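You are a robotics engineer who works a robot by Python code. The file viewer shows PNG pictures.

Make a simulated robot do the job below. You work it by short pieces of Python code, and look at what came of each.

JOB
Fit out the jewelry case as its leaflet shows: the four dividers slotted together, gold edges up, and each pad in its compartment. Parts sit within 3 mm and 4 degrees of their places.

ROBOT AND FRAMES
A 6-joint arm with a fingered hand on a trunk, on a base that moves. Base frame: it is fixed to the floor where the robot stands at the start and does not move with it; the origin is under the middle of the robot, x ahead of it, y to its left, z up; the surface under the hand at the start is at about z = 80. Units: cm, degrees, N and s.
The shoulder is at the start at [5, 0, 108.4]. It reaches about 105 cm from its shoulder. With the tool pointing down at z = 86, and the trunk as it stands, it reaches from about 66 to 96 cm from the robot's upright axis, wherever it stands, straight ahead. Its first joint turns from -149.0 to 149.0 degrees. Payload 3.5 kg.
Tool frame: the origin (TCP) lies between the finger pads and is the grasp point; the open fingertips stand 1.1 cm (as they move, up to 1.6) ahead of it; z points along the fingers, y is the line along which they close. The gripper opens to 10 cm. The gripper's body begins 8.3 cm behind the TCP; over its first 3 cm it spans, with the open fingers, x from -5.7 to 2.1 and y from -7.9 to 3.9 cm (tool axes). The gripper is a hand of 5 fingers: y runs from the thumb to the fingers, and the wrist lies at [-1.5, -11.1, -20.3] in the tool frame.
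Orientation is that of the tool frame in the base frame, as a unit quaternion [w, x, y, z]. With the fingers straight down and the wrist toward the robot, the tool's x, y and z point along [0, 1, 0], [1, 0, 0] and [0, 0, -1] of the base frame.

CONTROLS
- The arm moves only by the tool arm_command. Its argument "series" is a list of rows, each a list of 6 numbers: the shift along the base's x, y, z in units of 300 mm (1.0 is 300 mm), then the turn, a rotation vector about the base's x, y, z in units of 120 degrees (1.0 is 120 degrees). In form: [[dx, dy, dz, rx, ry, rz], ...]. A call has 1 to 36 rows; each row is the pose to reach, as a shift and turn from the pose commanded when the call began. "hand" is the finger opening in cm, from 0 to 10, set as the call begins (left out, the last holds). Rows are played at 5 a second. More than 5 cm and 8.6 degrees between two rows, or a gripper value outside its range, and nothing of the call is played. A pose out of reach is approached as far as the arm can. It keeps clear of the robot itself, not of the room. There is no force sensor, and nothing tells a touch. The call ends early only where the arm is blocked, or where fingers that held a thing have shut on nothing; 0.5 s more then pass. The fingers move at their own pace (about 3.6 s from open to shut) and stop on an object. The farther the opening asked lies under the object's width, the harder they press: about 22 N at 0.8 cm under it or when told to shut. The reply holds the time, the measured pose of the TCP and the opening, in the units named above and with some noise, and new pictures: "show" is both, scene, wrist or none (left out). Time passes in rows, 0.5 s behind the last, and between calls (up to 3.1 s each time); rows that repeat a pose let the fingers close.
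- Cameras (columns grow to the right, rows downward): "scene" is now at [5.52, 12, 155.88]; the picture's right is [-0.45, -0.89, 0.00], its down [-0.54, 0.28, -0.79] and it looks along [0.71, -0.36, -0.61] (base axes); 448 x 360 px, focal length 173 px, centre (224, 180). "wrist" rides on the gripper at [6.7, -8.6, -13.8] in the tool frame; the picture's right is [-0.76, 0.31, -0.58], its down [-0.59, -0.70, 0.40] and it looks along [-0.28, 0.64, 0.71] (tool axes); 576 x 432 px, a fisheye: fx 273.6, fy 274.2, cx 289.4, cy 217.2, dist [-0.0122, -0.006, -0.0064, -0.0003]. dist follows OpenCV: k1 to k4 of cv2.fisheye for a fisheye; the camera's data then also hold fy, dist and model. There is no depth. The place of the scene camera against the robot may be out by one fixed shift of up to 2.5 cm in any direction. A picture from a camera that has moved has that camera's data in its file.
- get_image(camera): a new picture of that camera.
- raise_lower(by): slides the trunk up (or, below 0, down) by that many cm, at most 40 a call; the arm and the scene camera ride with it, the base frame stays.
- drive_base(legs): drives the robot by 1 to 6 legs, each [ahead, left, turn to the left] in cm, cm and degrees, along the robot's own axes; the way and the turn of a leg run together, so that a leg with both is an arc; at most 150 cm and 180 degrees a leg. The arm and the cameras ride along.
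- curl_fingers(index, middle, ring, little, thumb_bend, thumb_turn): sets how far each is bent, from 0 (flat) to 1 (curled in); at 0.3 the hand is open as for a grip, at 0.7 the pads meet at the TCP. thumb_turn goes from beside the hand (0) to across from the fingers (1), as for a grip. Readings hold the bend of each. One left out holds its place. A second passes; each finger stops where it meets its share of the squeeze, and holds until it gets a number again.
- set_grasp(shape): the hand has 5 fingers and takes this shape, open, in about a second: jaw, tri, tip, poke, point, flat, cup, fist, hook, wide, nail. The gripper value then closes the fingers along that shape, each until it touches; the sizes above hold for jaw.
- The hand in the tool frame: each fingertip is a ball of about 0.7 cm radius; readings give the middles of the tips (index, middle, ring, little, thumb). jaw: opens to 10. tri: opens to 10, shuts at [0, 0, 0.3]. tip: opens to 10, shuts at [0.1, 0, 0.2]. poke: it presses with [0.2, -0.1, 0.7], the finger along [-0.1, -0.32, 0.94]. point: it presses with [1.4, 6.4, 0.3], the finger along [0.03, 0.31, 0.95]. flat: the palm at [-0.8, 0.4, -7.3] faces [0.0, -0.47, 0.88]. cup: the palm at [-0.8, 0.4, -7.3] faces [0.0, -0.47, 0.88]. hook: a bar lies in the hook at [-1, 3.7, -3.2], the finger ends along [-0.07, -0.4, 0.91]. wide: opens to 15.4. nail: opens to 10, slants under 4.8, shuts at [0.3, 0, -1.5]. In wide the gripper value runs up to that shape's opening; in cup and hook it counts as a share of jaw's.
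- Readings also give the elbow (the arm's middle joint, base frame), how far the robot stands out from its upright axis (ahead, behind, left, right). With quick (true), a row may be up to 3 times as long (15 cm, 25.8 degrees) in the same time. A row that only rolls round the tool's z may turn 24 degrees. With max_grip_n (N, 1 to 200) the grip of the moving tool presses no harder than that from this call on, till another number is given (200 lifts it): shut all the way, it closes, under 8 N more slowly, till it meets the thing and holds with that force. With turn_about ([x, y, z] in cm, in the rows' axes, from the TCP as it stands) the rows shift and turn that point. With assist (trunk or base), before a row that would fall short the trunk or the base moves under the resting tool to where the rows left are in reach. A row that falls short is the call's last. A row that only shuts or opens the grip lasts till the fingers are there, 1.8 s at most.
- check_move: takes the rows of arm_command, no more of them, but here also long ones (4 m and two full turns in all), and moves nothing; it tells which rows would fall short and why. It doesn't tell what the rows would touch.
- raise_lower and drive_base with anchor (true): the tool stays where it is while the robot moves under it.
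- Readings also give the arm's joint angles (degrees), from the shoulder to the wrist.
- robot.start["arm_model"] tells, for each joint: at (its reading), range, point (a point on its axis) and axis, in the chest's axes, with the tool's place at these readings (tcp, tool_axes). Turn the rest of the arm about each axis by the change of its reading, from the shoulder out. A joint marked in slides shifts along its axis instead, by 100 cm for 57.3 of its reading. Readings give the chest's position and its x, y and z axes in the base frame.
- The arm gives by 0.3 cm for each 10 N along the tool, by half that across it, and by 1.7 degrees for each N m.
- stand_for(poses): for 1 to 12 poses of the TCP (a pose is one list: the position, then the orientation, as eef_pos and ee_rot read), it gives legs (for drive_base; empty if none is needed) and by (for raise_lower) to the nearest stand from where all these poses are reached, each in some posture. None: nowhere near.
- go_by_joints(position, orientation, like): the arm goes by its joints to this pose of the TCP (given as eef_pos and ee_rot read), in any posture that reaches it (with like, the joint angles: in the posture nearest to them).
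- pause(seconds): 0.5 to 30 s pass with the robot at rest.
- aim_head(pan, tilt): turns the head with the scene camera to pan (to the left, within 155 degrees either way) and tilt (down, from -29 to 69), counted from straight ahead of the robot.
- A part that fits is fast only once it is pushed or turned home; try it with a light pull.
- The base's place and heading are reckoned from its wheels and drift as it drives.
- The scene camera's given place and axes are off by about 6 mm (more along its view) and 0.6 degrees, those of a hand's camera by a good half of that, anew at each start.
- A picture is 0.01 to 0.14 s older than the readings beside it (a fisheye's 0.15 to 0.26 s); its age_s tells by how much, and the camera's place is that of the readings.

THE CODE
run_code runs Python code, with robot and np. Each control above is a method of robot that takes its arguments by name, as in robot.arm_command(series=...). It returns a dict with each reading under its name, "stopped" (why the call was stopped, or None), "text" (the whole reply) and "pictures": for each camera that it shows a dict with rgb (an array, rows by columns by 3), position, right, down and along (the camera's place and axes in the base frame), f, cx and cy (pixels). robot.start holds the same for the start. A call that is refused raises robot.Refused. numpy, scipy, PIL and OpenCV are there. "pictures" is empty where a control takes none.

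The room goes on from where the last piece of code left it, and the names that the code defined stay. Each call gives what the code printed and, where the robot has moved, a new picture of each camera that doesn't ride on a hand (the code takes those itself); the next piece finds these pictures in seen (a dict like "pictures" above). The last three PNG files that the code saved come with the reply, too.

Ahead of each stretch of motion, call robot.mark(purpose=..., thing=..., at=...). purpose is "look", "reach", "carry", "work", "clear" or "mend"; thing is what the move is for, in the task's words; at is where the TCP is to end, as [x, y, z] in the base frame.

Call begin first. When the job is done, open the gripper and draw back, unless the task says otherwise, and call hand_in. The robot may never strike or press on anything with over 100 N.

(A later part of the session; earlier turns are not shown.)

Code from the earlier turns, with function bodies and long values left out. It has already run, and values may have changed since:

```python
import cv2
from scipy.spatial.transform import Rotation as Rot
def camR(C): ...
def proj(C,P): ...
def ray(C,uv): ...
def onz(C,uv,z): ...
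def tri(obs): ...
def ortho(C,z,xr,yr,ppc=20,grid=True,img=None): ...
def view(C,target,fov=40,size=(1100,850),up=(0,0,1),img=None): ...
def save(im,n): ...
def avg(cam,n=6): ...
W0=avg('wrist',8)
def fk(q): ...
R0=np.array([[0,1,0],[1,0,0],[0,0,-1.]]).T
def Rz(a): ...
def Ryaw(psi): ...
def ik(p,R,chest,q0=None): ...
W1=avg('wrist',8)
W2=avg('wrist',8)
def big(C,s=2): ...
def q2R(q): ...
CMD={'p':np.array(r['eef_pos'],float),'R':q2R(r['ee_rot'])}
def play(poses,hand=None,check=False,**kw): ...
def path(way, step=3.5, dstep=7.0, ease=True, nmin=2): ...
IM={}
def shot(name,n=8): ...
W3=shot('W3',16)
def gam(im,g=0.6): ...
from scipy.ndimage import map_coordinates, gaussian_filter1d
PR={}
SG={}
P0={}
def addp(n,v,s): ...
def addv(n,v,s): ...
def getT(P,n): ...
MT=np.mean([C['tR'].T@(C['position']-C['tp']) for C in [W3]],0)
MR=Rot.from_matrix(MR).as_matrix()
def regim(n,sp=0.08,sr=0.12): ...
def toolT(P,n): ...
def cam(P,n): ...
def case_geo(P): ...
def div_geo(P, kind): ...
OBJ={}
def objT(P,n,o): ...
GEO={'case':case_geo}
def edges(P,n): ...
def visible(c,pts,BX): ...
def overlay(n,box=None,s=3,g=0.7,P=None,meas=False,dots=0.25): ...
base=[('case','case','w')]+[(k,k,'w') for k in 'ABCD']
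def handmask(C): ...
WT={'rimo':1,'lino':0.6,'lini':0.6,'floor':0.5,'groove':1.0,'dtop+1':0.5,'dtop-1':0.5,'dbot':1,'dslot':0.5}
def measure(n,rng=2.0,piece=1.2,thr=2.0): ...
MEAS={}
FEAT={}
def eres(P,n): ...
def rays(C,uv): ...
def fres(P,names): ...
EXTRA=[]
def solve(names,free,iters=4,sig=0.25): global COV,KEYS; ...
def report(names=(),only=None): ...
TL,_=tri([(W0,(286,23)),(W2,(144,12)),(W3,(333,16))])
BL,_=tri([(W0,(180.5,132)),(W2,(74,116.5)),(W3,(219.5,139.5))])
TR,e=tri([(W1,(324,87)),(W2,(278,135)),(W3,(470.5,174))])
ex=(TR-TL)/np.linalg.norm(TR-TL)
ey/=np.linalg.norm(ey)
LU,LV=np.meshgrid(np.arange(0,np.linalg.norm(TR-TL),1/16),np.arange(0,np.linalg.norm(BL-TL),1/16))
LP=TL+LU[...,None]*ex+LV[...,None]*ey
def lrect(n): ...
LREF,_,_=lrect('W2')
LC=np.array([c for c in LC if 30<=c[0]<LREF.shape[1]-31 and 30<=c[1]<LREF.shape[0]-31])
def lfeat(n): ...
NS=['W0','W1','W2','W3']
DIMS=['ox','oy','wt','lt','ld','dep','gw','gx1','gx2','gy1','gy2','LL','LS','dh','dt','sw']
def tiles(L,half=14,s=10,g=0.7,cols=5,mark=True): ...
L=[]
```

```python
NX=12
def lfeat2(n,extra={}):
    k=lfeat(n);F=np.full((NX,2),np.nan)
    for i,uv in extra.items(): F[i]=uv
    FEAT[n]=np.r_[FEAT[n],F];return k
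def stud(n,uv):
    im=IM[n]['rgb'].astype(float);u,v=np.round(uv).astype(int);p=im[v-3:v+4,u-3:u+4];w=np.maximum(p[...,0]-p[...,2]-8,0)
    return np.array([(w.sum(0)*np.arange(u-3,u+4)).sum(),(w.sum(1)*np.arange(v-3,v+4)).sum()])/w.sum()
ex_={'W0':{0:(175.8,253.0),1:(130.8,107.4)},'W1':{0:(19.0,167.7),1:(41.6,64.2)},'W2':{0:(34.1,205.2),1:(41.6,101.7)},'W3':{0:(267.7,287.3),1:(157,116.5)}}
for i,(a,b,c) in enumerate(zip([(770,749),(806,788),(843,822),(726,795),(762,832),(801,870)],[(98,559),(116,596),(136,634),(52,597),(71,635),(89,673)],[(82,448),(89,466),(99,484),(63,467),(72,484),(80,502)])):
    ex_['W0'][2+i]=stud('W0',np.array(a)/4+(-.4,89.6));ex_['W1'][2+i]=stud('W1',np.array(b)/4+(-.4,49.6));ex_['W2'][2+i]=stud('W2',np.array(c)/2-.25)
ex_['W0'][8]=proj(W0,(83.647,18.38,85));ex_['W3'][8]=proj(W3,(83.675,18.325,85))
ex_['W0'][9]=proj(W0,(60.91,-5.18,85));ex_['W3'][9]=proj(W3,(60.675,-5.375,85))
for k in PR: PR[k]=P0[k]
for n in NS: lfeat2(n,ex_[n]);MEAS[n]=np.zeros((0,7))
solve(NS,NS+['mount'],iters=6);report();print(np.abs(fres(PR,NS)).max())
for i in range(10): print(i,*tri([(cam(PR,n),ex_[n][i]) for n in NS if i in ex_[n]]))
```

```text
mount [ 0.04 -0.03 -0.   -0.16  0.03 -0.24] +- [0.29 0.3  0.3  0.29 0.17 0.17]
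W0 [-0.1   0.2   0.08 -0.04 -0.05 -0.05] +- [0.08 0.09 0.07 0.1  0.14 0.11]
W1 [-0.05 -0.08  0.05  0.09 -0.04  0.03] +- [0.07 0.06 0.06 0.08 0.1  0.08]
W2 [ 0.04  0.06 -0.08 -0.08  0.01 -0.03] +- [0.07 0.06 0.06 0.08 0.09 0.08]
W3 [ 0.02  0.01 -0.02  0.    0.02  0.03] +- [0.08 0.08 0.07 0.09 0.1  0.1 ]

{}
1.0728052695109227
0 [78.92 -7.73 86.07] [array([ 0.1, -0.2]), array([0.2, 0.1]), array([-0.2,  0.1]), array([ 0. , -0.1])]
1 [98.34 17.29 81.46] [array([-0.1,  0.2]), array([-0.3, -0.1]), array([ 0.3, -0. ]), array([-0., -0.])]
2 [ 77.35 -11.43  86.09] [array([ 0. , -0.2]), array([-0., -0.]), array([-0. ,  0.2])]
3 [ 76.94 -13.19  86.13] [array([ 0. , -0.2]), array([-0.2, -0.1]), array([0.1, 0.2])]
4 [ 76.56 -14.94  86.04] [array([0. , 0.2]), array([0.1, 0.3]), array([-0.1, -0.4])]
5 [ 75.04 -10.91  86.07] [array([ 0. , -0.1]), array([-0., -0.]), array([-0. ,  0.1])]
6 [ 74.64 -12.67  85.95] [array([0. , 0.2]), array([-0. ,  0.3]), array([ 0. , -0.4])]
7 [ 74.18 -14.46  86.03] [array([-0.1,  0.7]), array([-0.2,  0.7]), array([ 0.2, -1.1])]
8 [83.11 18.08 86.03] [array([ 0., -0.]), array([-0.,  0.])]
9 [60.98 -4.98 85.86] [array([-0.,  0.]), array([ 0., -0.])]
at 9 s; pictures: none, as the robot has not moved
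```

```python
RG=(0.7,-0.7,0);LUM=(0.577,0.577,0.577);BG=(0,-0.7,0.7)
def case_geo(P):
    ox,oy,wt,lt,ld,dep,gw=[P[k] for k in ['ox','oy','wt','lt','ld','dep','gw']]
    ix,iy=ox-wt,oy-wt;jx,jy=ix-lt,iy-lt;E=[];B=[]
    gx=[P['gx2'],P['gx1']];gy=[P['gy2'],P['gy1']]
    for s in (-1,1):
        E+=[('rimo',(s*ox,-oy,0),(s*ox,oy,0),None,None),('rimo',(-ox,s*oy,0),(ox,s*oy,0),None,None)]
        E+=[('lino',(s*ix,-iy,-ld),(s*ix,iy,-ld),(-s,0,0),RG),('lino',(-ix,s*iy,-ld),(ix,s*iy,-ld),(0,-s,0),RG)]
        B+=[((s*ix,-oy,-P['H']),(s*ox,oy,0)),((-ox,s*iy,-P['H']),(ox,s*oy,0))]
        for a,b in [(-jy,gy[0]-gw/2),(gy[0]+gw/2,gy[1]-gw/2),(gy[1]+gw/2,jy)]:
            E+=[('lini',(s*jx,a,-ld),(s*jx,b,-ld),(s,0,0),LUM),('floor',(s*jx,a,-dep),(s*jx,b,-dep),None,None)];B+=[((s*jx,a,-dep),(s*ix,b,-ld))]
        for a,b in [(-jx,gx[0]-gw/2),(gx[0]+gw/2,gx[1]-gw/2),(gx[1]+gw/2,jx)]:
            E+=[('lini',(a,s*jy,-ld),(b,s*jy,-ld),(0,s,0),LUM),('floor',(a,s*jy,-dep),(b,s*jy,-dep),None,None)];B+=[((a,s*jy,-dep),(b,s*iy,-ld))]
        for t in (-1,1):
            for g in gx: E+=[('groove',(g+t*gw/2,s*jy,-ld),(g+t*gw/2,s*jy,-dep),(t,0,0),LUM)]
            for g in gy: E+=[('groove',(s*jx,g+t*gw/2,-ld),(s*jx,g+t*gw/2,-dep),(0,t,0),LUM)]
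    return E,B
def div_geo(P,kind):
    # origin: middle of the lower border of the gold edge; x normal, y along
    h,t,sw=P['dh'],P['dt']/2,P['sw']/2
    L=P['LL'] if kind in 'AB' else P['LS']
    sl=sorted({'A':[P['gy1'],P['gy2']],'B':[-P['gy1'],-P['gy2']],'C':[-P['gx1'],-P['gx2']],'D':[P['gx1'],P['gx2']]}[kind])
    segs=[(-L,sl[0]-sw),(sl[0]+sw,sl[1]-sw),(sl[1]+sw,L)];E=[];B=[]
    zs,zo=(0.25,-h) if kind in 'AB' else (-h,0.25)
    B+=[((-t,-L,zo),(t,L,-h/2))]+[((-t,a,zs),(t,b,-h/2)) for a,b in segs]
    for s in (-1,1):
        for a,b in segs:
            E+=[('dgold%+d'%s,(s*t,a,0),(s*t,b,0),(0,0,-1),BG),('dbot',(s*t,a,-h),(s*t,b,-h),(0,0,1),'bg')]
        for e in (-1,1): E+=[('dend%+d%+d'%(s,e),(s*t,e*L,0),(s*t,e*L,-h),(0,-e,0),'bg')]
        for y in sl:
            for e in (-1,1): E+=[('dslot',(s*t,y+e*sw,min(zs,0)),(s*t,y+e*sw,-h/2),None,None)]
    return E,B
GEO['case']=case_geo
def edges(P,n):
    A=[];tags=[];BX=[]
    for o in OBJ[n]:
        E,B=GEO[o[1]](P);p,R=objT(P,n,o)
        A.append(np.array([[e[1],e[2]] for e in E],float)@R.T+p);tags+=[(o[0],e[0],e[3],e[4],R,o) for e in E];BX.append((p,R,np.array(B,float)))
    return np.concatenate(A),tags,BX
WT={'rimo':1,'lino':0.6,'lini':0.6,'floor':0.5,'groove':1.0,'dgold+1':0.4,'dgold-1':0.4,'dbot':1,'dslot':0.5}
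SKIP={}
def measure(n,rng=2.0,piece=1.2,thr=2.0):
    C=cam(PR,n);A,tags,BX=edges(PR,n);img=C['rgb'].astype(np.float32);hm=handmask(C);M=[]
    side={}
    for o in OBJ[n]:
        p,R=objT(PR,n,o); side[o[0]]=(C['position']-p)@R
    offs=np.arange(-rng-1.5,rng+1.51,0.125)
    for i,((a,b),t) in enumerate(zip(A,tags)):
        c=side[t[0]];wv=t[3]
        if t[0] in SKIP.get(n,()) or (t[0],t[1][:4]) in SKIP.get(n,()): continue
        if wv=='bg': wv=BG if t[5][2]=='w' else None
        if t[1].startswith('dend'):
            s,e=int(t[1][4:6]),int(t[1][6:8]); L=PR['LL'] if t[5][1] in 'AB' else PR['LS']
            seeend=e*c[1]>L
            if (s*c[0]>0)==seeend: continue
        k=max(1,int(round(np.linalg.norm(b-a)/piece)));Ln=np.linalg.norm(b-a);mg=min(0.25/Ln,0.2)
        for j in range(k):
            ts=mg+(1-2*mg)*(j+np.linspace(0.04,0.96,13))/k;pts=a+ts[:,None]*(b-a)
            if t[1]=='dbot' and t[5][2]=='w' and np.abs((pts-getT(PR,t[0])[0])@t[4][:,1]).min()<2.3: continue
            if not visible(C['position'],pts,BX).all(): continue
            uv=proj(C,pts)
            if (uv<0).any() or (uv[:,0]>575).any() or (uv[:,1]>431).any() or hm[uv[:,1].astype(int),uv[:,0].astype(int)].any(): continue
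            d=uv[-1]-uv[0];ln=np.linalg.norm(d)
            if ln<2.0: continue
            nr=np.array([-d[1],d[0]])/ln
            if wv is not None and (proj(C,pts[6]+0.05*t[4]@np.array(t[2]))-uv[6])@nr<0: nr=-nr
            S=uv[:,None]+offs[None,:,None]*nr
            pr=cv2.remap(img,S[...,0].astype(np.float32),S[...,1].astype(np.float32),cv2.INTER_CUBIC).mean(0)
            G=gaussian_filter1d(pr,3,axis=0,order=1)*8
            g=np.linalg.norm(G,axis=1) if wv is None else G@np.array(wv)
            pk=[q for q in range(1,len(g)-1) if g[q]>=g[q-1] and g[q]>g[q+1] and abs(offs[q])<=rng and g[q]>thr]
            if not pk: continue
            q=max(pk,key=lambda q:g[q]*np.exp(-0.5*(offs[q]/(0.8*rng))**2))
            o=offs[q]+0.125*0.5*(g[q-1]-g[q+1])/(g[q-1]-2*g[q]+g[q+1])
            w=WT.get(t[1],1.0)*min(1,g[q]/10)*min(1,np.sqrt(ln/8))
            M.append((i,ts[6],*(uv[6]+o*nr),*nr,w))
    MEAS[n]=np.array(M).reshape(-1,7);return len(M)
def setp(**kw):
    for k,v in kw.items(): k=k.replace('_','.');PR[k]=P0[k]=float(v)
c3=cam(PR,'W3');sc=0.967
def resc(p): 
    uv=proj(IM['W3'],p); return onz(c3,uv,115.02-(115.02-p[2])*sc)
for k,p in [('case',(72.17,6.48,85)),('A',(86.9,4.45,84.2)),('B',(92.45,3.55,84.2)),('C',(81.6,-22.6,84.2)),('D',(87.3,-23.5,84.2))]:
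    p=resc(p);print(k,p);setp(**{k+'_x':p[0],k+'_y':p[1],k+'_z':p[2],k+'_c':-9.2})
setp(ox=9.08,oy=13.08,wt=0.8,lt=0.32,ld=0.15,dep=3.85,gw=0.43,gx1=2.16,gx2=-3.32,gy1=5.79,gy2=-2.55,LL=12.05,LS=8.1,dh=3.5)
for k,n,a,b in [('C','W1',(236,522),(503,843)),('D','W1',(351,436),(612,736))]:
    a=onz(cam(PR,n),np.array(a)/4+(-.4,49.6),85.3);b=onz(cam(PR,n),np.array(b)/4+(-.4,49.6),85.3);print(a,b,np.linalg.norm(a-b));p=(a+b)/2
    setp(**{k+'_x':p[0],k+'_y':p[1]})
for rng in (2,1.5):
    for n in NS: measure(n,rng)
    solve(NS,['case','A','B','C','D']+DIMS,iters=3)
for rng in (1.5,1.2,1.2):
    for n in NS: measure(n,rng)
    solve(NS,NS+['mount','case','A','B','C','D']+DIMS,iters=3)
report(NS);print(np.median(abs(fres(PR,NS))))
save(overlay('W3',(0,100,340,432),4),'a.png');save(overlay('W0',(0,90,320,370),4),'b.png');save(overlay('W1',(0,50,200,300),4),'c.png')
```

```text
case [72.06  6.58 85.99]
A [86.33  4.68 85.22]
B [91.72  3.83 85.22]
C [ 81.32 -21.52  85.22]
D [ 86.85 -22.38  85.22]
[ 82.52 -14.57  85.3 ] [ 80.1  -30.44  85.3 ] 16.048490045974333
[ 88.34 -15.48  85.3 ] [ 85.74 -31.39  85.3 ] 16.12009533900531
mount [ 0.06 -0.01 -0.1   0.13 -0.1  -0.17] +- [0.25 0.25 0.25 0.15 0.11 0.15]
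W0 [-0.13  0.31  0.13 -0.08  0.03 -0.18] +- [0.07 0.07 0.06 0.09 0.1  0.08]
W1 [-0.06 -0.1   0.04  0.11 -0.05  0.06] +- [0.06 0.06 0.06 0.08 0.09 0.08]
W2 [ 0.06  0.08 -0.09 -0.06 -0.01 -0.02] +- [0.06 0.06 0.06 0.08 0.09 0.07]
W3 [ 0.01 -0.01 -0.03 -0.02  0.08  0.03] +- [0.07 0.07 0.06 0.08 0.08 0.08]
case [71.82  6.51 86.19 -0.   -0.04 -9.17] +- [0.26 0.26 0.26 0.08 0.09 0.16]
A [86.58  4.47 84.92  0.01 -0.09 -9.18] +- [0.25 0.25 0.27 0.1  0.62 0.19]
B [91.99  3.61 84.89  0.   -0.34 -9.21] +- [0.25 0.25 0.27 0.1  0.72 0.19]
C [ 81.19 -22.44  84.95   0.     0.31  -9.22] +- [0.26 0.26 0.29 0.1  0.75 0.26]
D [ 87.12 -23.33  84.87   0.    -0.01  -9.25] +- [0.26 0.25 0.29 0.1  0.8  0.28]
ox=9.119(0.026) oy=13.076(0.037) wt=0.821(0.014) lt=0.355(0.013) ld=0.037(0.028) dep=3.767(0.043) gw=0.475(0.017) gx1=2.165(0.018) gx2=-3.281(0.017) gy1=5.779(0.026) gy2=-2.530(0.021) LL=12.254(0.044) LS=8.312(0.087) dh=3.442(0.064) dt=0.350(0.043) sw=0.447(0.049)
{'W0': (397, 0.11), 'W1': (111, 0.1), 'W2': (175, 0.1), 'W3': (376, 0.11)}
0.01926850768963817
at 9 s; pictures: a.png, b.png, c.png
```

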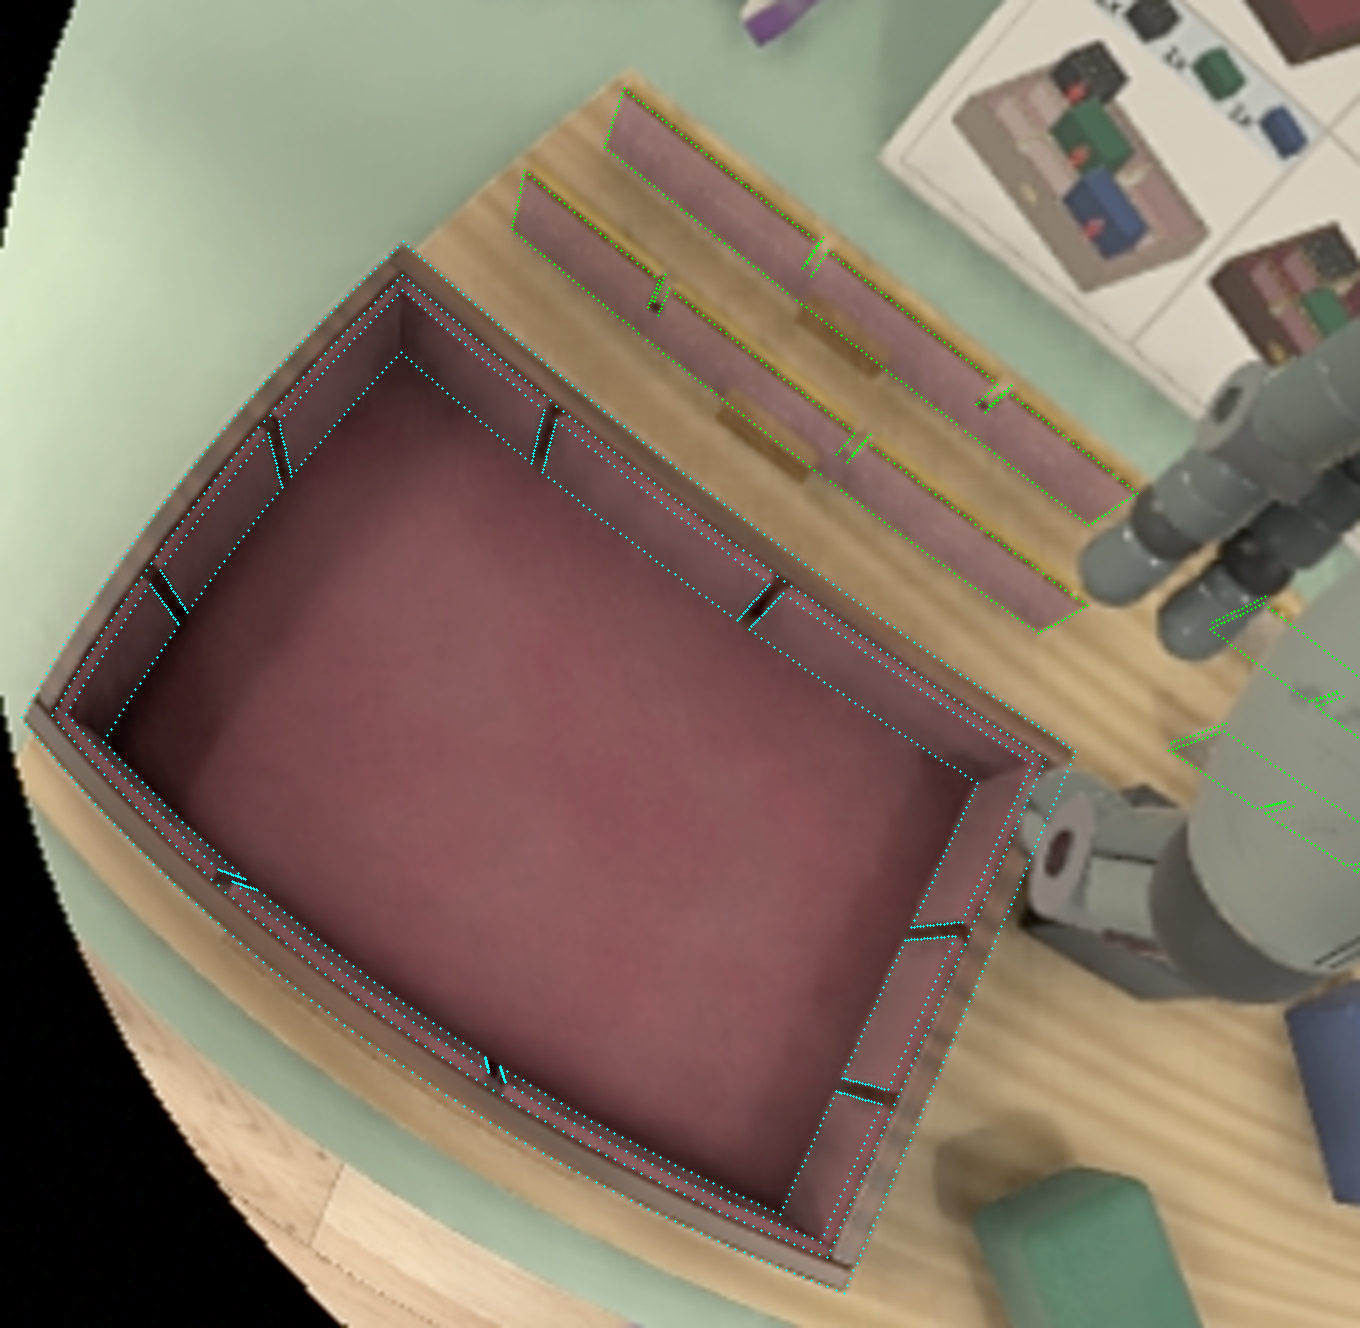

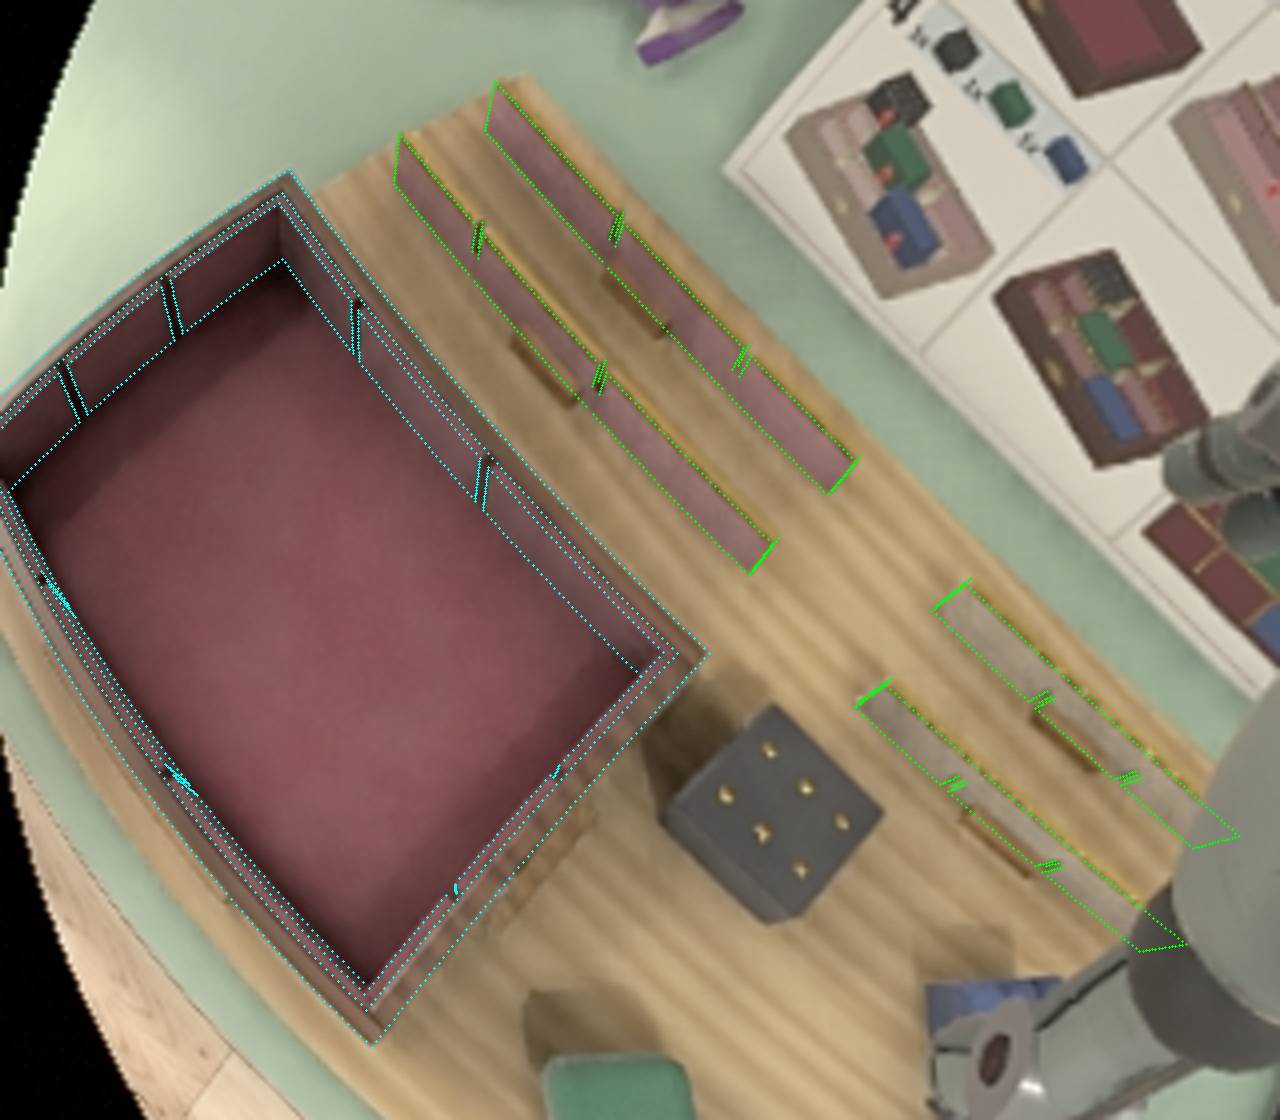

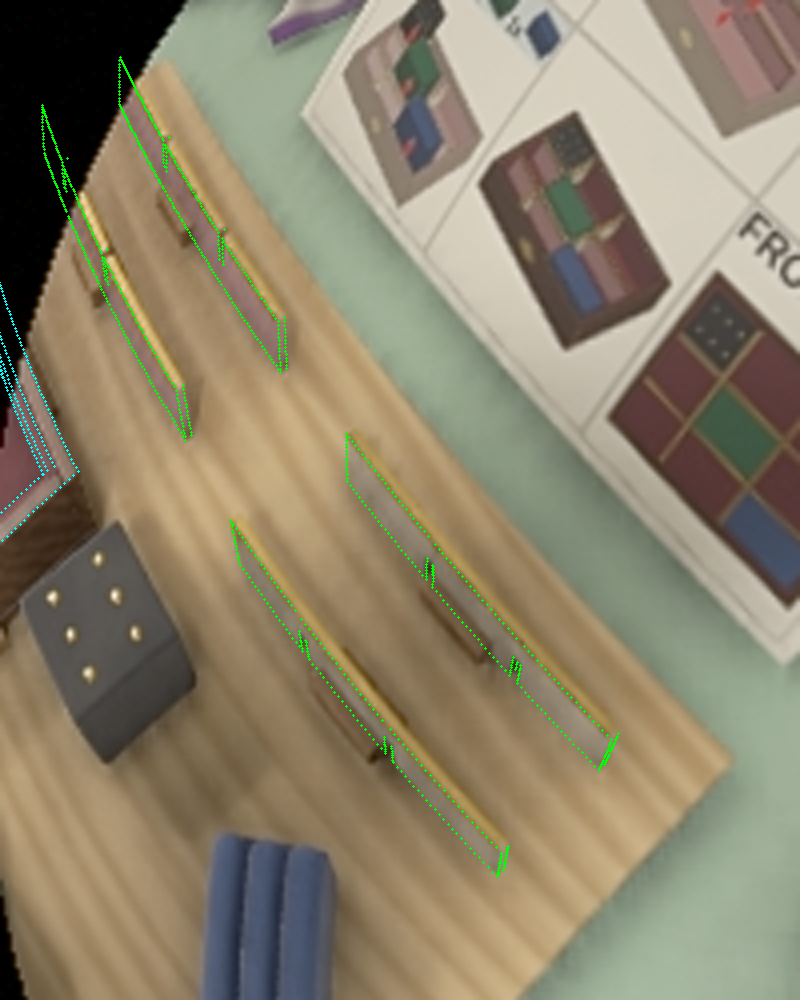

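```python
robot.mark(purpose='reach',thing='near long divider',at=[86.58,4.47,84.4])
poses=path([((84.5,3.7,92),Ryaw(-9.1)),((86.7,4.45,87.5),Ryaw(-9.1))],step=3.5)
r=play(poses,hand=2.4); print(r['fingertips'])
def newshot(n,objs,N=12):
    C=shot(n,N);regim(n);OBJ[n]=list(objs);MEAS[n]=np.zeros((0,7));k=lfeat2(n);print('leaflet points',k);return C
W4=newshot('W4',base)
def tipover(n,im,box,s):
    C=cam(PR,n);pt,Rt=toolT(PR,n)
    for i in (0,1,4):
        c=pt+Rt@C['tips'][i];d=c-C['position'];d/=np.linalg.norm(d);a=np.cross(d,[0,0,1]);a/=np.linalg.norm(a);b=np.cross(d,a)
        for th in np.arange(0,6.28,0.2):
            u,v=proj(C,c+0.7*(np.cos(th)*a+np.sin(th)*b));cv2.circle(im,(int(round((u-box[0]+.5)*s-.5)),int(round((v-box[1]+.5)*s-.5))),1,(255,255,0),-1)
    return im
box=(40,120,440,432);save(tipover('W4',overlay('W4',box,3),box,3),'a.png');save(big(W4),'b.png')
```

```text
t 11.0 rows 8 stopped None pos [86.71, 4.25, 87.58] err [ 0.01 -0.2   0.08] [-0.25 -0.06 -0.07] gap 2.25 q [-26.8, 79.5, 0.0, 14.2, -27.0, -51.3, 47.5] chest z 121.23
[[0.79, 1.89, 0.37], [-0.96, 1.9, 0.41], [-2.4, -1.62, -4.1], [-3.42, -1.59, -4.95], [-0.02, -1.97, 0.29]]
leaflet points 39
at 11 s; pictures: scene, a.png, b.png
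```

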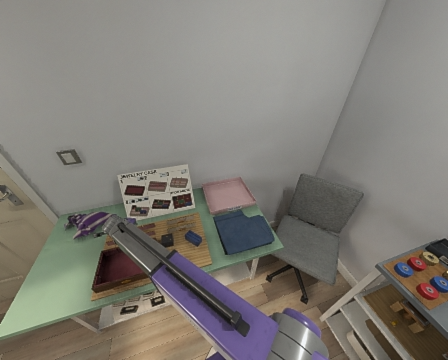

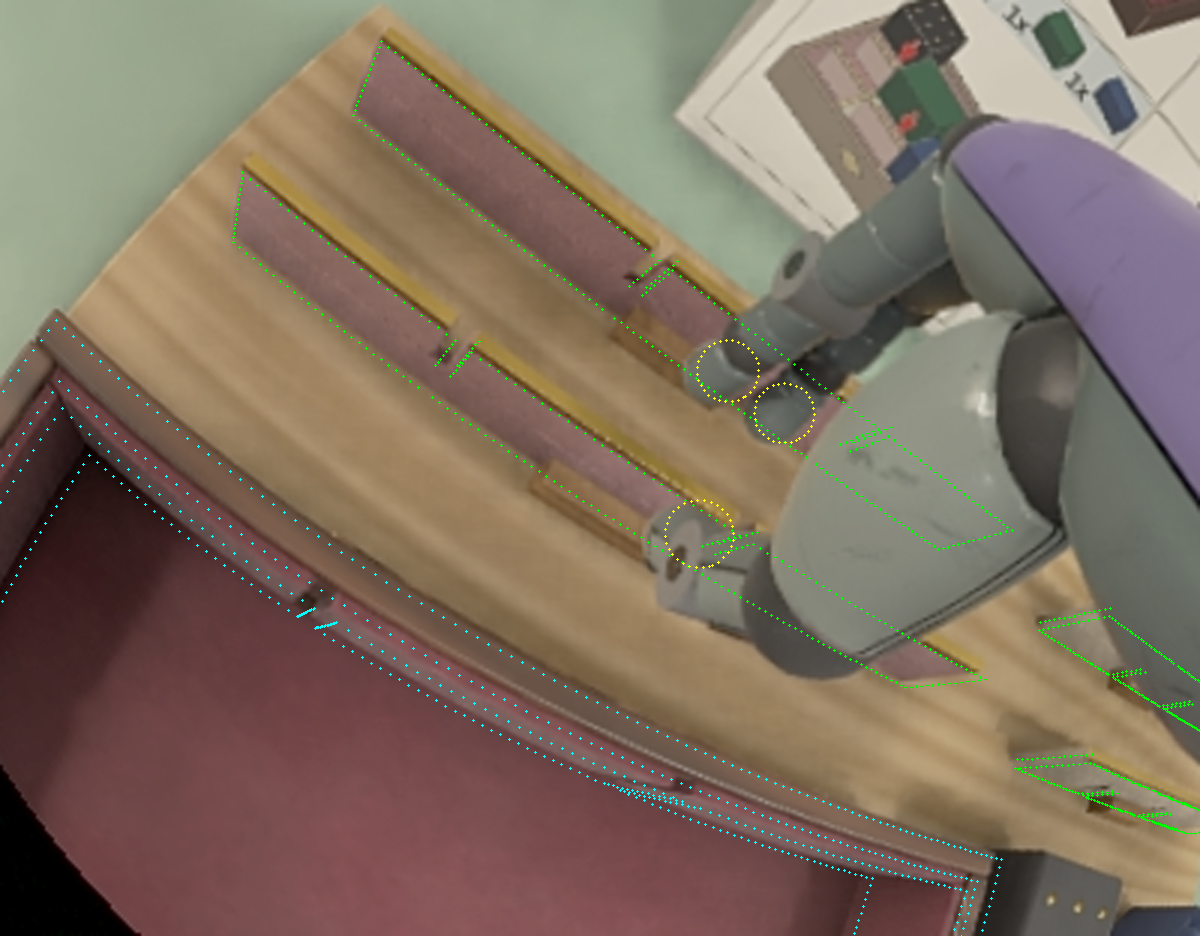

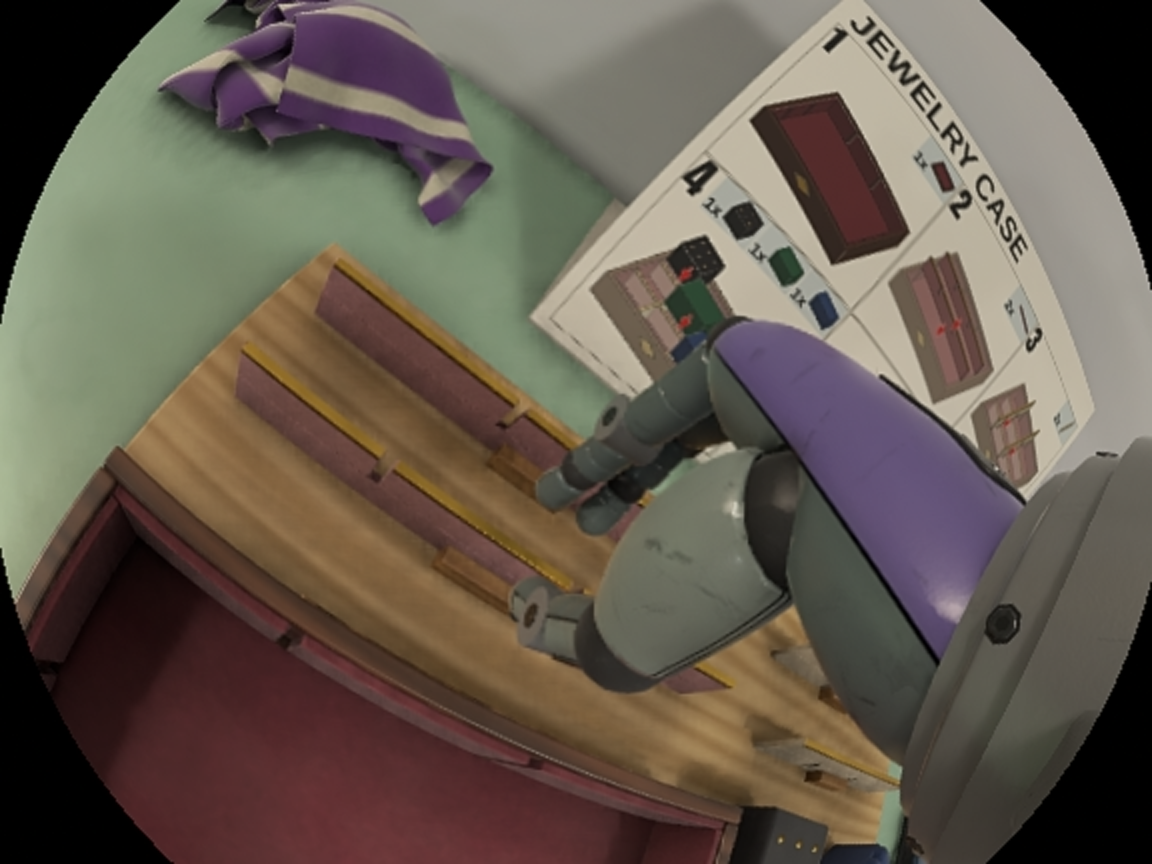

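```python
NS=['W0','W1','W2','W3','W4']
solve(NS,['W4','mount'])
for rng in (3,2,1.5):
    measure('W4',rng);solve(NS,['W4'],iters=3)
for rng in (1.5,1.2):
    for n in NS: measure(n,rng)
    solve(NS,NS+['mount','case','A','B','C','D']+DIMS,iters=3)
report(NS)
save(tipover('W4',overlay('W4',box,3),box,3),'a.png')
save(tiles([('W4',(192,232)),('W4',(257,207)),('W4',(124,185)),('W4',(145,320)),('W4',(28,334)),('W4',(62,245)),('W4',(285,255)),('W4',(268,303)),('W4',(355,338))],half=20,s=10,cols=3,mark=False),'b.png')
```

```text
mount [-0.   -0.11 -0.13  0.04 -0.12 -0.13] +- [0.25 0.25 0.25 0.13 0.09 0.13]
W0 [-0.1   0.37  0.16 -0.08  0.09 -0.21] +- [0.06 0.06 0.05 0.08 0.09 0.07]
W1 [-0.04 -0.12  0.02  0.1  -0.1   0.07] +- [0.06 0.06 0.06 0.07 0.08 0.07]
W2 [ 0.06  0.07 -0.1  -0.06 -0.06 -0.01] +- [0.06 0.06 0.06 0.07 0.08 0.07]
W3 [ 0.06  0.1  -0.04  0.01  0.08 -0.03] +- [0.05 0.05 0.05 0.07 0.07 0.07]
case [71.85  6.57 86.07 -0.02 -0.06 -9.26] +- [0.25 0.25 0.25 0.08 0.09 0.13]
A [86.66  4.49 84.87  0.01 -0.14 -9.25] +- [0.25 0.24 0.26 0.09 0.51 0.15]
B [92.1   3.62 84.83  0.   -0.27 -9.26] +- [0.24 0.24 0.26 0.1  0.68 0.16]
C [ 81.24 -22.48  84.87   0.     0.06  -9.29] +- [0.25 0.26 0.28 0.1  0.66 0.23]
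D [ 87.19 -23.37  84.79   0.    -0.35  -9.28] +- [0.25 0.25 0.27 0.1  0.74 0.26]
W4 [-0.08 -0.08  0.02 -0.02  0.06  0.04] +- [0.06 0.06 0.06 0.07 0.07 0.07]
ox=9.168(0.018) oy=13.145(0.027) wt=0.828(0.011) lt=0.351(0.010) ld=0.048(0.025) dep=3.808(0.037) gw=0.480(0.016) gx1=2.177(0.017) gx2=-3.300(0.016) gy1=5.810(0.020) gy2=-2.539(0.019) LL=12.297(0.031) LS=8.316(0.084) dh=3.474(0.058) dt=0.357(0.041) sw=0.455(0.033)
{'W0': (398, 0.12), 'W1': (111, 0.12), 'W2': (176, 0.14), 'W3': (378, 0.11), 'W4': (177, 0.13)}
at 11 s; pictures: a.png, b.png
```

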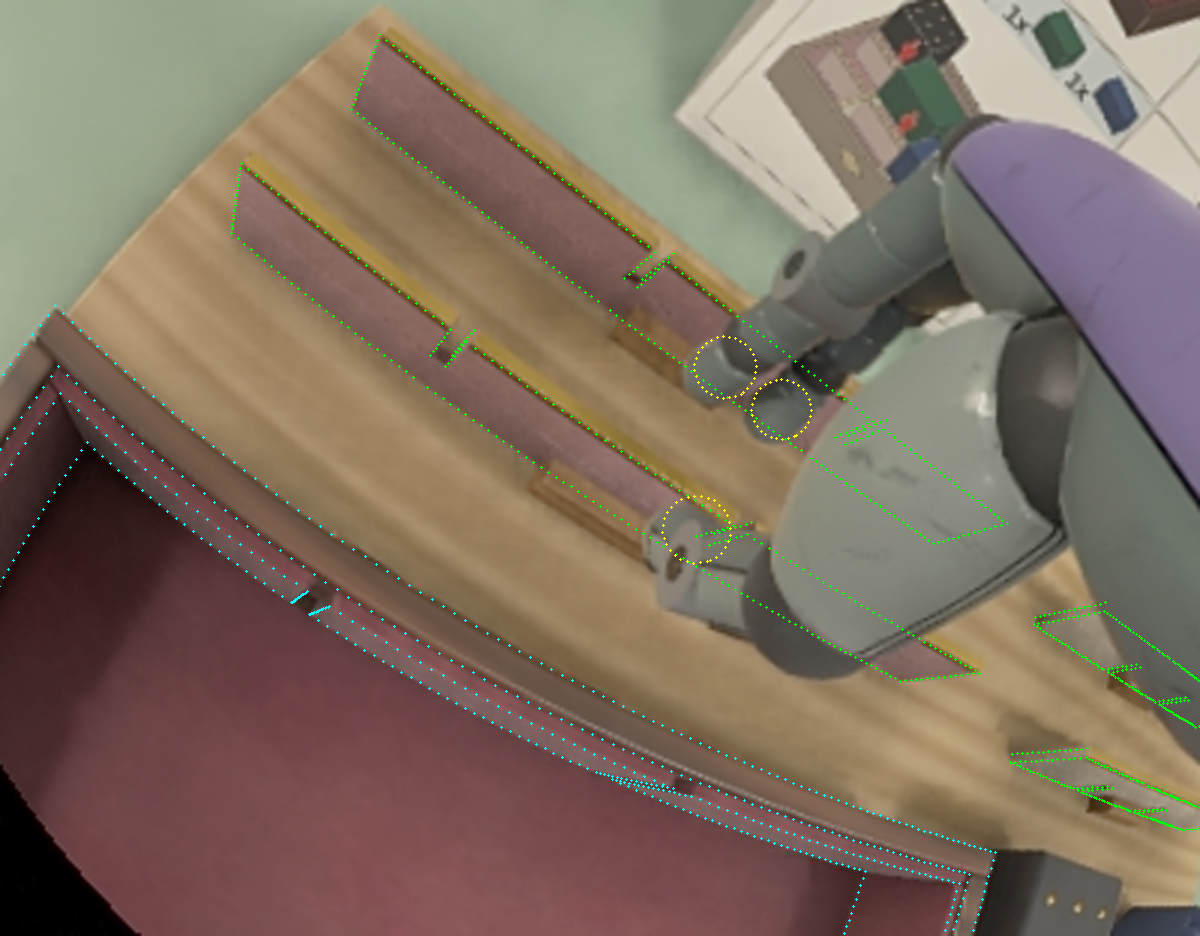

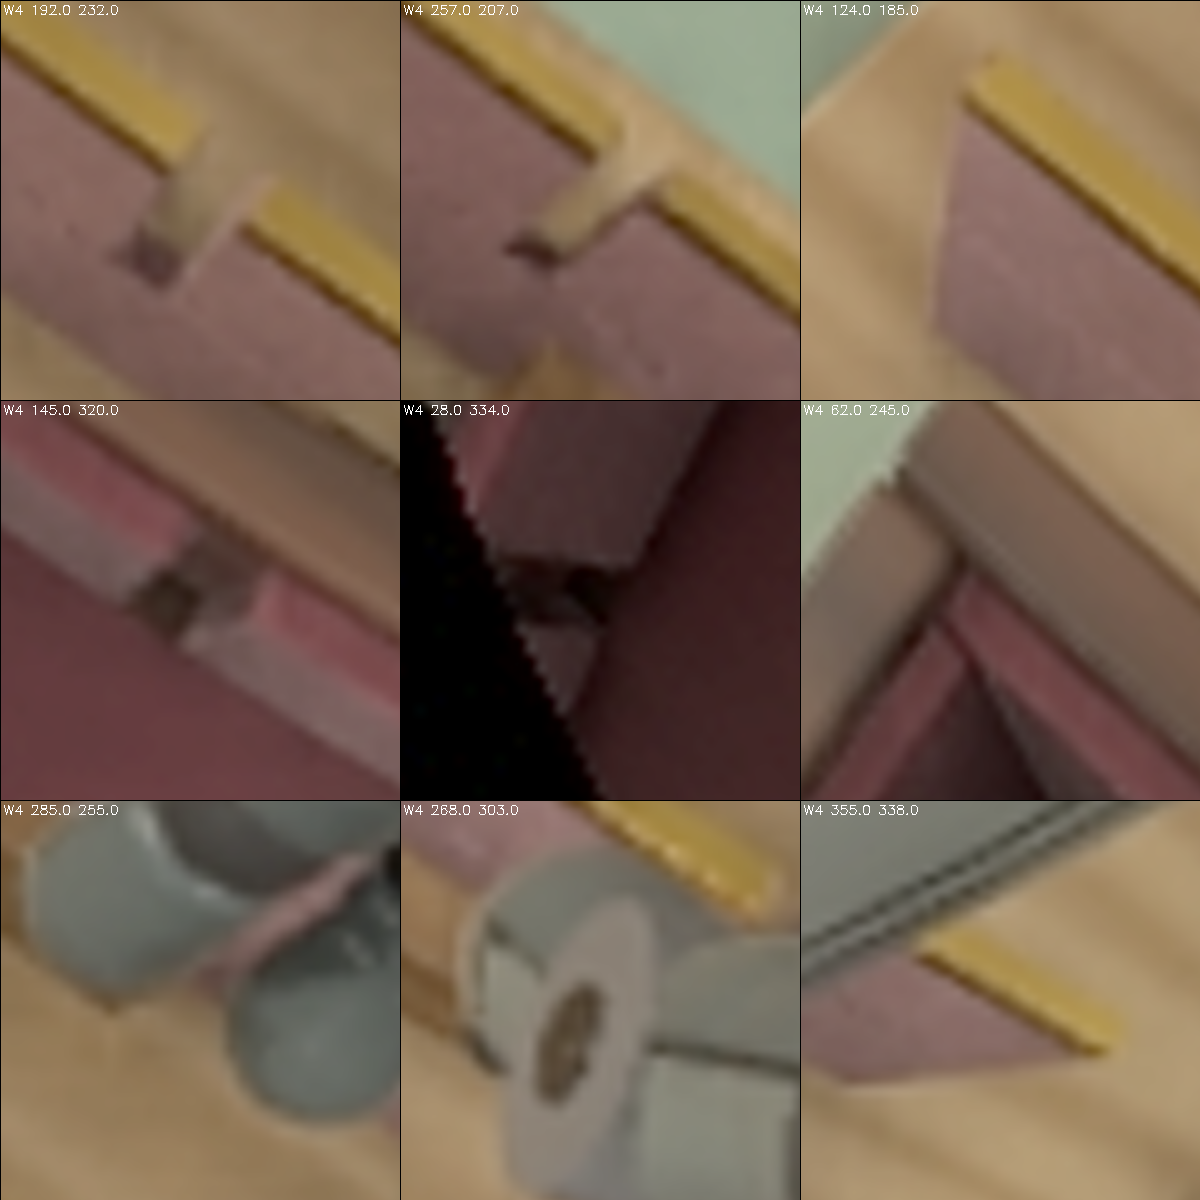

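```python
TIPOBS=[('W4',0,(276.8,245.2)),('W4',1,(297.9,258.0))]
def tipres(P):
    o=[]
    for n,i,uv in TIPOBS:
        pt,Rt=toolT(P,n);o.append((proj(cam(P,n),pt+Rt@IM[n]['tips'][i])-uv)/1.5)
    return np.concatenate(o)
EXTRA.append(tipres)
setp(dt=0.4);SG['dt']=0.02
solve(NS,NS+['mount','case','A','B','C','D']+DIMS,iters=3);report(only=['mount','case','A','B','W4'])
print(toolT(PR,'W4')[0])
CMD['R']=Rot.from_rotvec(np.radians([-0.25,-0.02,-0.1])).as_matrix()@CMD['R'];CMD['p']=CMD['p']+[-0.07,-0.1,0.15]
pA,_=getT(PR,'A');g=np.array([pA[0],pA[1],pA[2]-0.65]);print(g)
r=play(path([(g,Ryaw(-9.25))],step=1.5))
W5=newshot('W5',base)
solve(NS+['W5'],['W5'])
for rng in (3,2,1.5):
    measure('W5',rng);solve(NS+['W5'],['W5'],iters=3)
report(['W5'])
def intool(n,k):
    pt,Rt=toolT(PR,n);Rt=Rt@R0.T;o=[o for o in OBJ[n] if o[0]==k][0];p,R=objT(PR,n,o)
    return np.r_[Rt.T@(p-pt),Rot.from_matrix(Rt.T@R).as_euler('xyz',degrees=True)]
print(intool('W5','A'))
save(tipover('W5',overlay('W5',box,3),box,3),'a.png')
```

```text
mount [-0.08  0.09 -0.29  0.03 -0.13 -0.15] +- [0.12 0.15 0.2  0.13 0.09 0.13]
case [72.04  6.46 86.24 -0.02 -0.06 -9.24] +- [0.15 0.14 0.2  0.08 0.09 0.13]
A [86.86  4.39 85.05  0.01 -0.16 -9.22] +- [0.15 0.13 0.2  0.09 0.51 0.15]
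B [92.3   3.52 85.01  0.   -0.3  -9.24] +- [0.15 0.13 0.2  0.09 0.67 0.16]
W4 [-0.08 -0.07  0.03 -0.02  0.06  0.04] +- [0.06 0.06 0.06 0.07 0.07 0.07]

{}
[86.6   4.27 87.61]
[86.86  4.39 84.4 ]
t 12.2 rows 4 stopped None pos [87.01, 4.5, 84.29] err [ 0.15  0.11 -0.11] [ 0.14 -0.34  0.17] gap 2.25 q [-26.7, 77.1, 0.0, 14.8, -27.8, -48.8, 49.0] chest z 121.23
leaflet points 41
W5 [-0.05 -0.17 -0.04  0.01  0.19 -0.02] +- [0.   0.01 0.01 0.04 0.03 0.02]

{'W5': (156, 0.12)}
[-0.11 -0.1   0.7  -0.11 -0.08 -0.02]
at 12 s; pictures: scene, a.png
```

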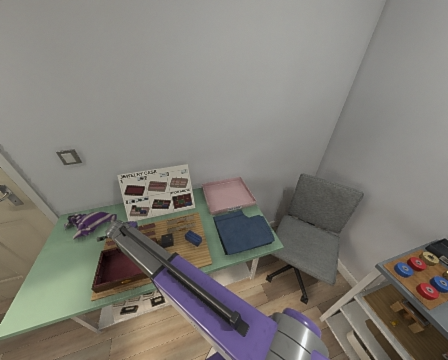

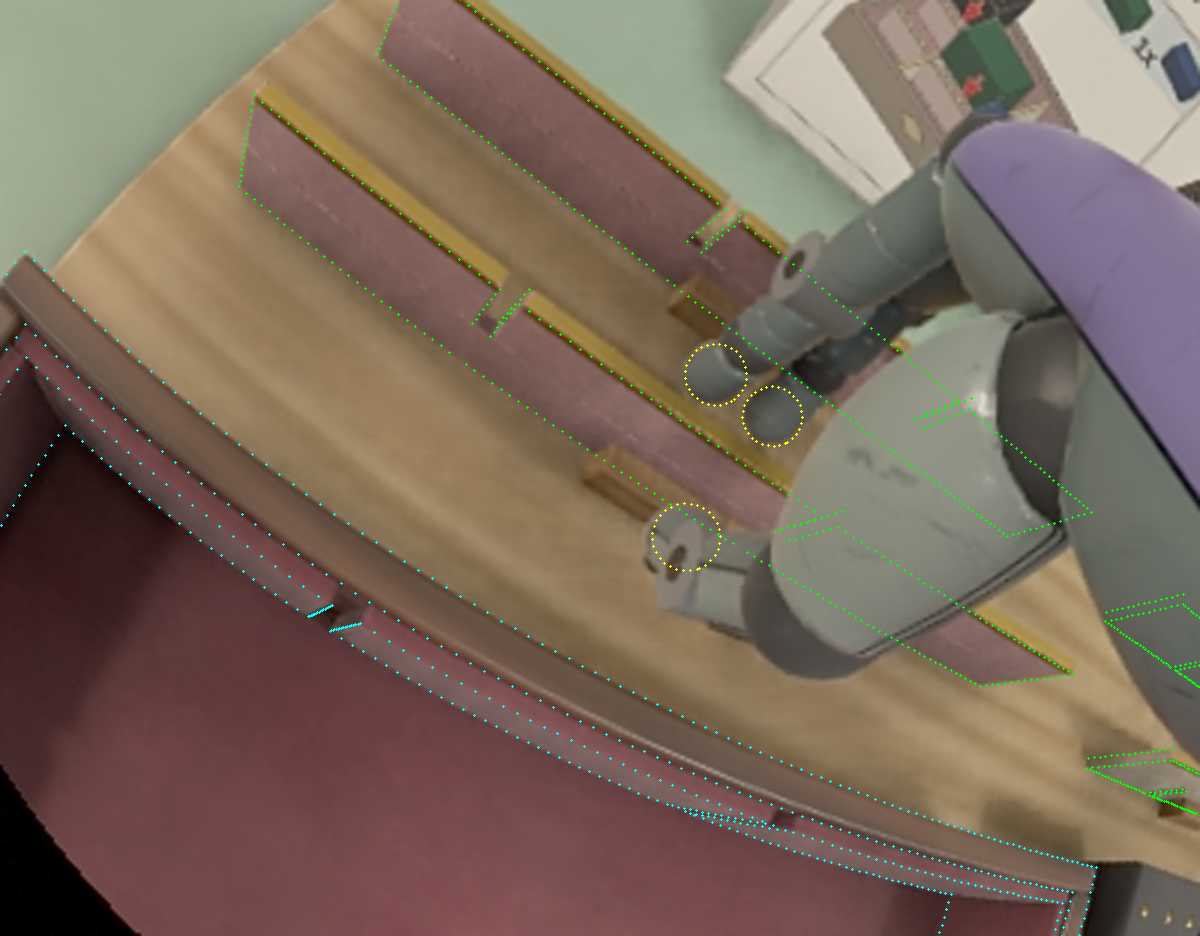

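```python
r=play([(CMD['p'],CMD['R'])],hand=0,max_grip_n=14);print(r['fingertips'],r['bend'])
def addheld(name,v): addv(name,v,[.3,.3,.3,2,3,2])
addheld('hA6',intool('W5','A'))
rest=[o for o in base if o[0]!='A']
W6=newshot('W6',rest+[('hA6','A','tool')])
NS=['W0','W1','W2','W3','W4','W5']
def locate(n,free=(),rngs=(3,2,1.5,1.2)):
    ref=[m for m in ['W1','W2','W3','W4'] if m!=n]
    solve(ref+[n],[n],iters=2)
    for rng in rngs:
        measure(n,rng);solve(ref+[n],[n]+list(free),iters=3)
    report([n]);pt,Rt=toolT(PR,n)
    print('tool vs cmd',pt-IM[n]['cp'],np.degrees(Rot.from_matrix(Rt@IM[n]['cR'].T).as_rotvec()))
locate('W6',['hA6'])
save(tipover('W6',overlay('W6',box,3),box,3),'a.png')
```

```text
t 15.6 rows 1 stopped None pos [86.97, 4.46, 84.34] err [ 0.11  0.07 -0.06] [ 0.14 -0.34  0.17] gap 0.15 q [-26.7, 77.1, 0.0, 14.7, -27.8, -48.7, 49.1] chest z 121.22
[[0.84, 0.72, 0.21], [-0.96, 0.68, 0.3], [-2.2, -1.85, -5.27], [-3.06, -1.68, -6.31], [-0.02, -0.66, 0.18]] [0.7, 0.7, 1.0, 1.0, 0.71, 1.0]
leaflet points 41
hA6 [-0.19 -0.12  0.7  -0.3  -2.44  0.04] +- [0.02 0.03 0.04 0.23 0.25 0.1 ]
W6 [-0.07 -0.19 -0.04  0.02  0.18 -0.01] +- [0.   0.01 0.01 0.04 0.03 0.02]

{'W6': (153, 0.11)}
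tool vs cmd [0.06 0.03 0.02] [ 0.11 -0.16  0.05]
at 16 s; pictures: scene, a.png
```

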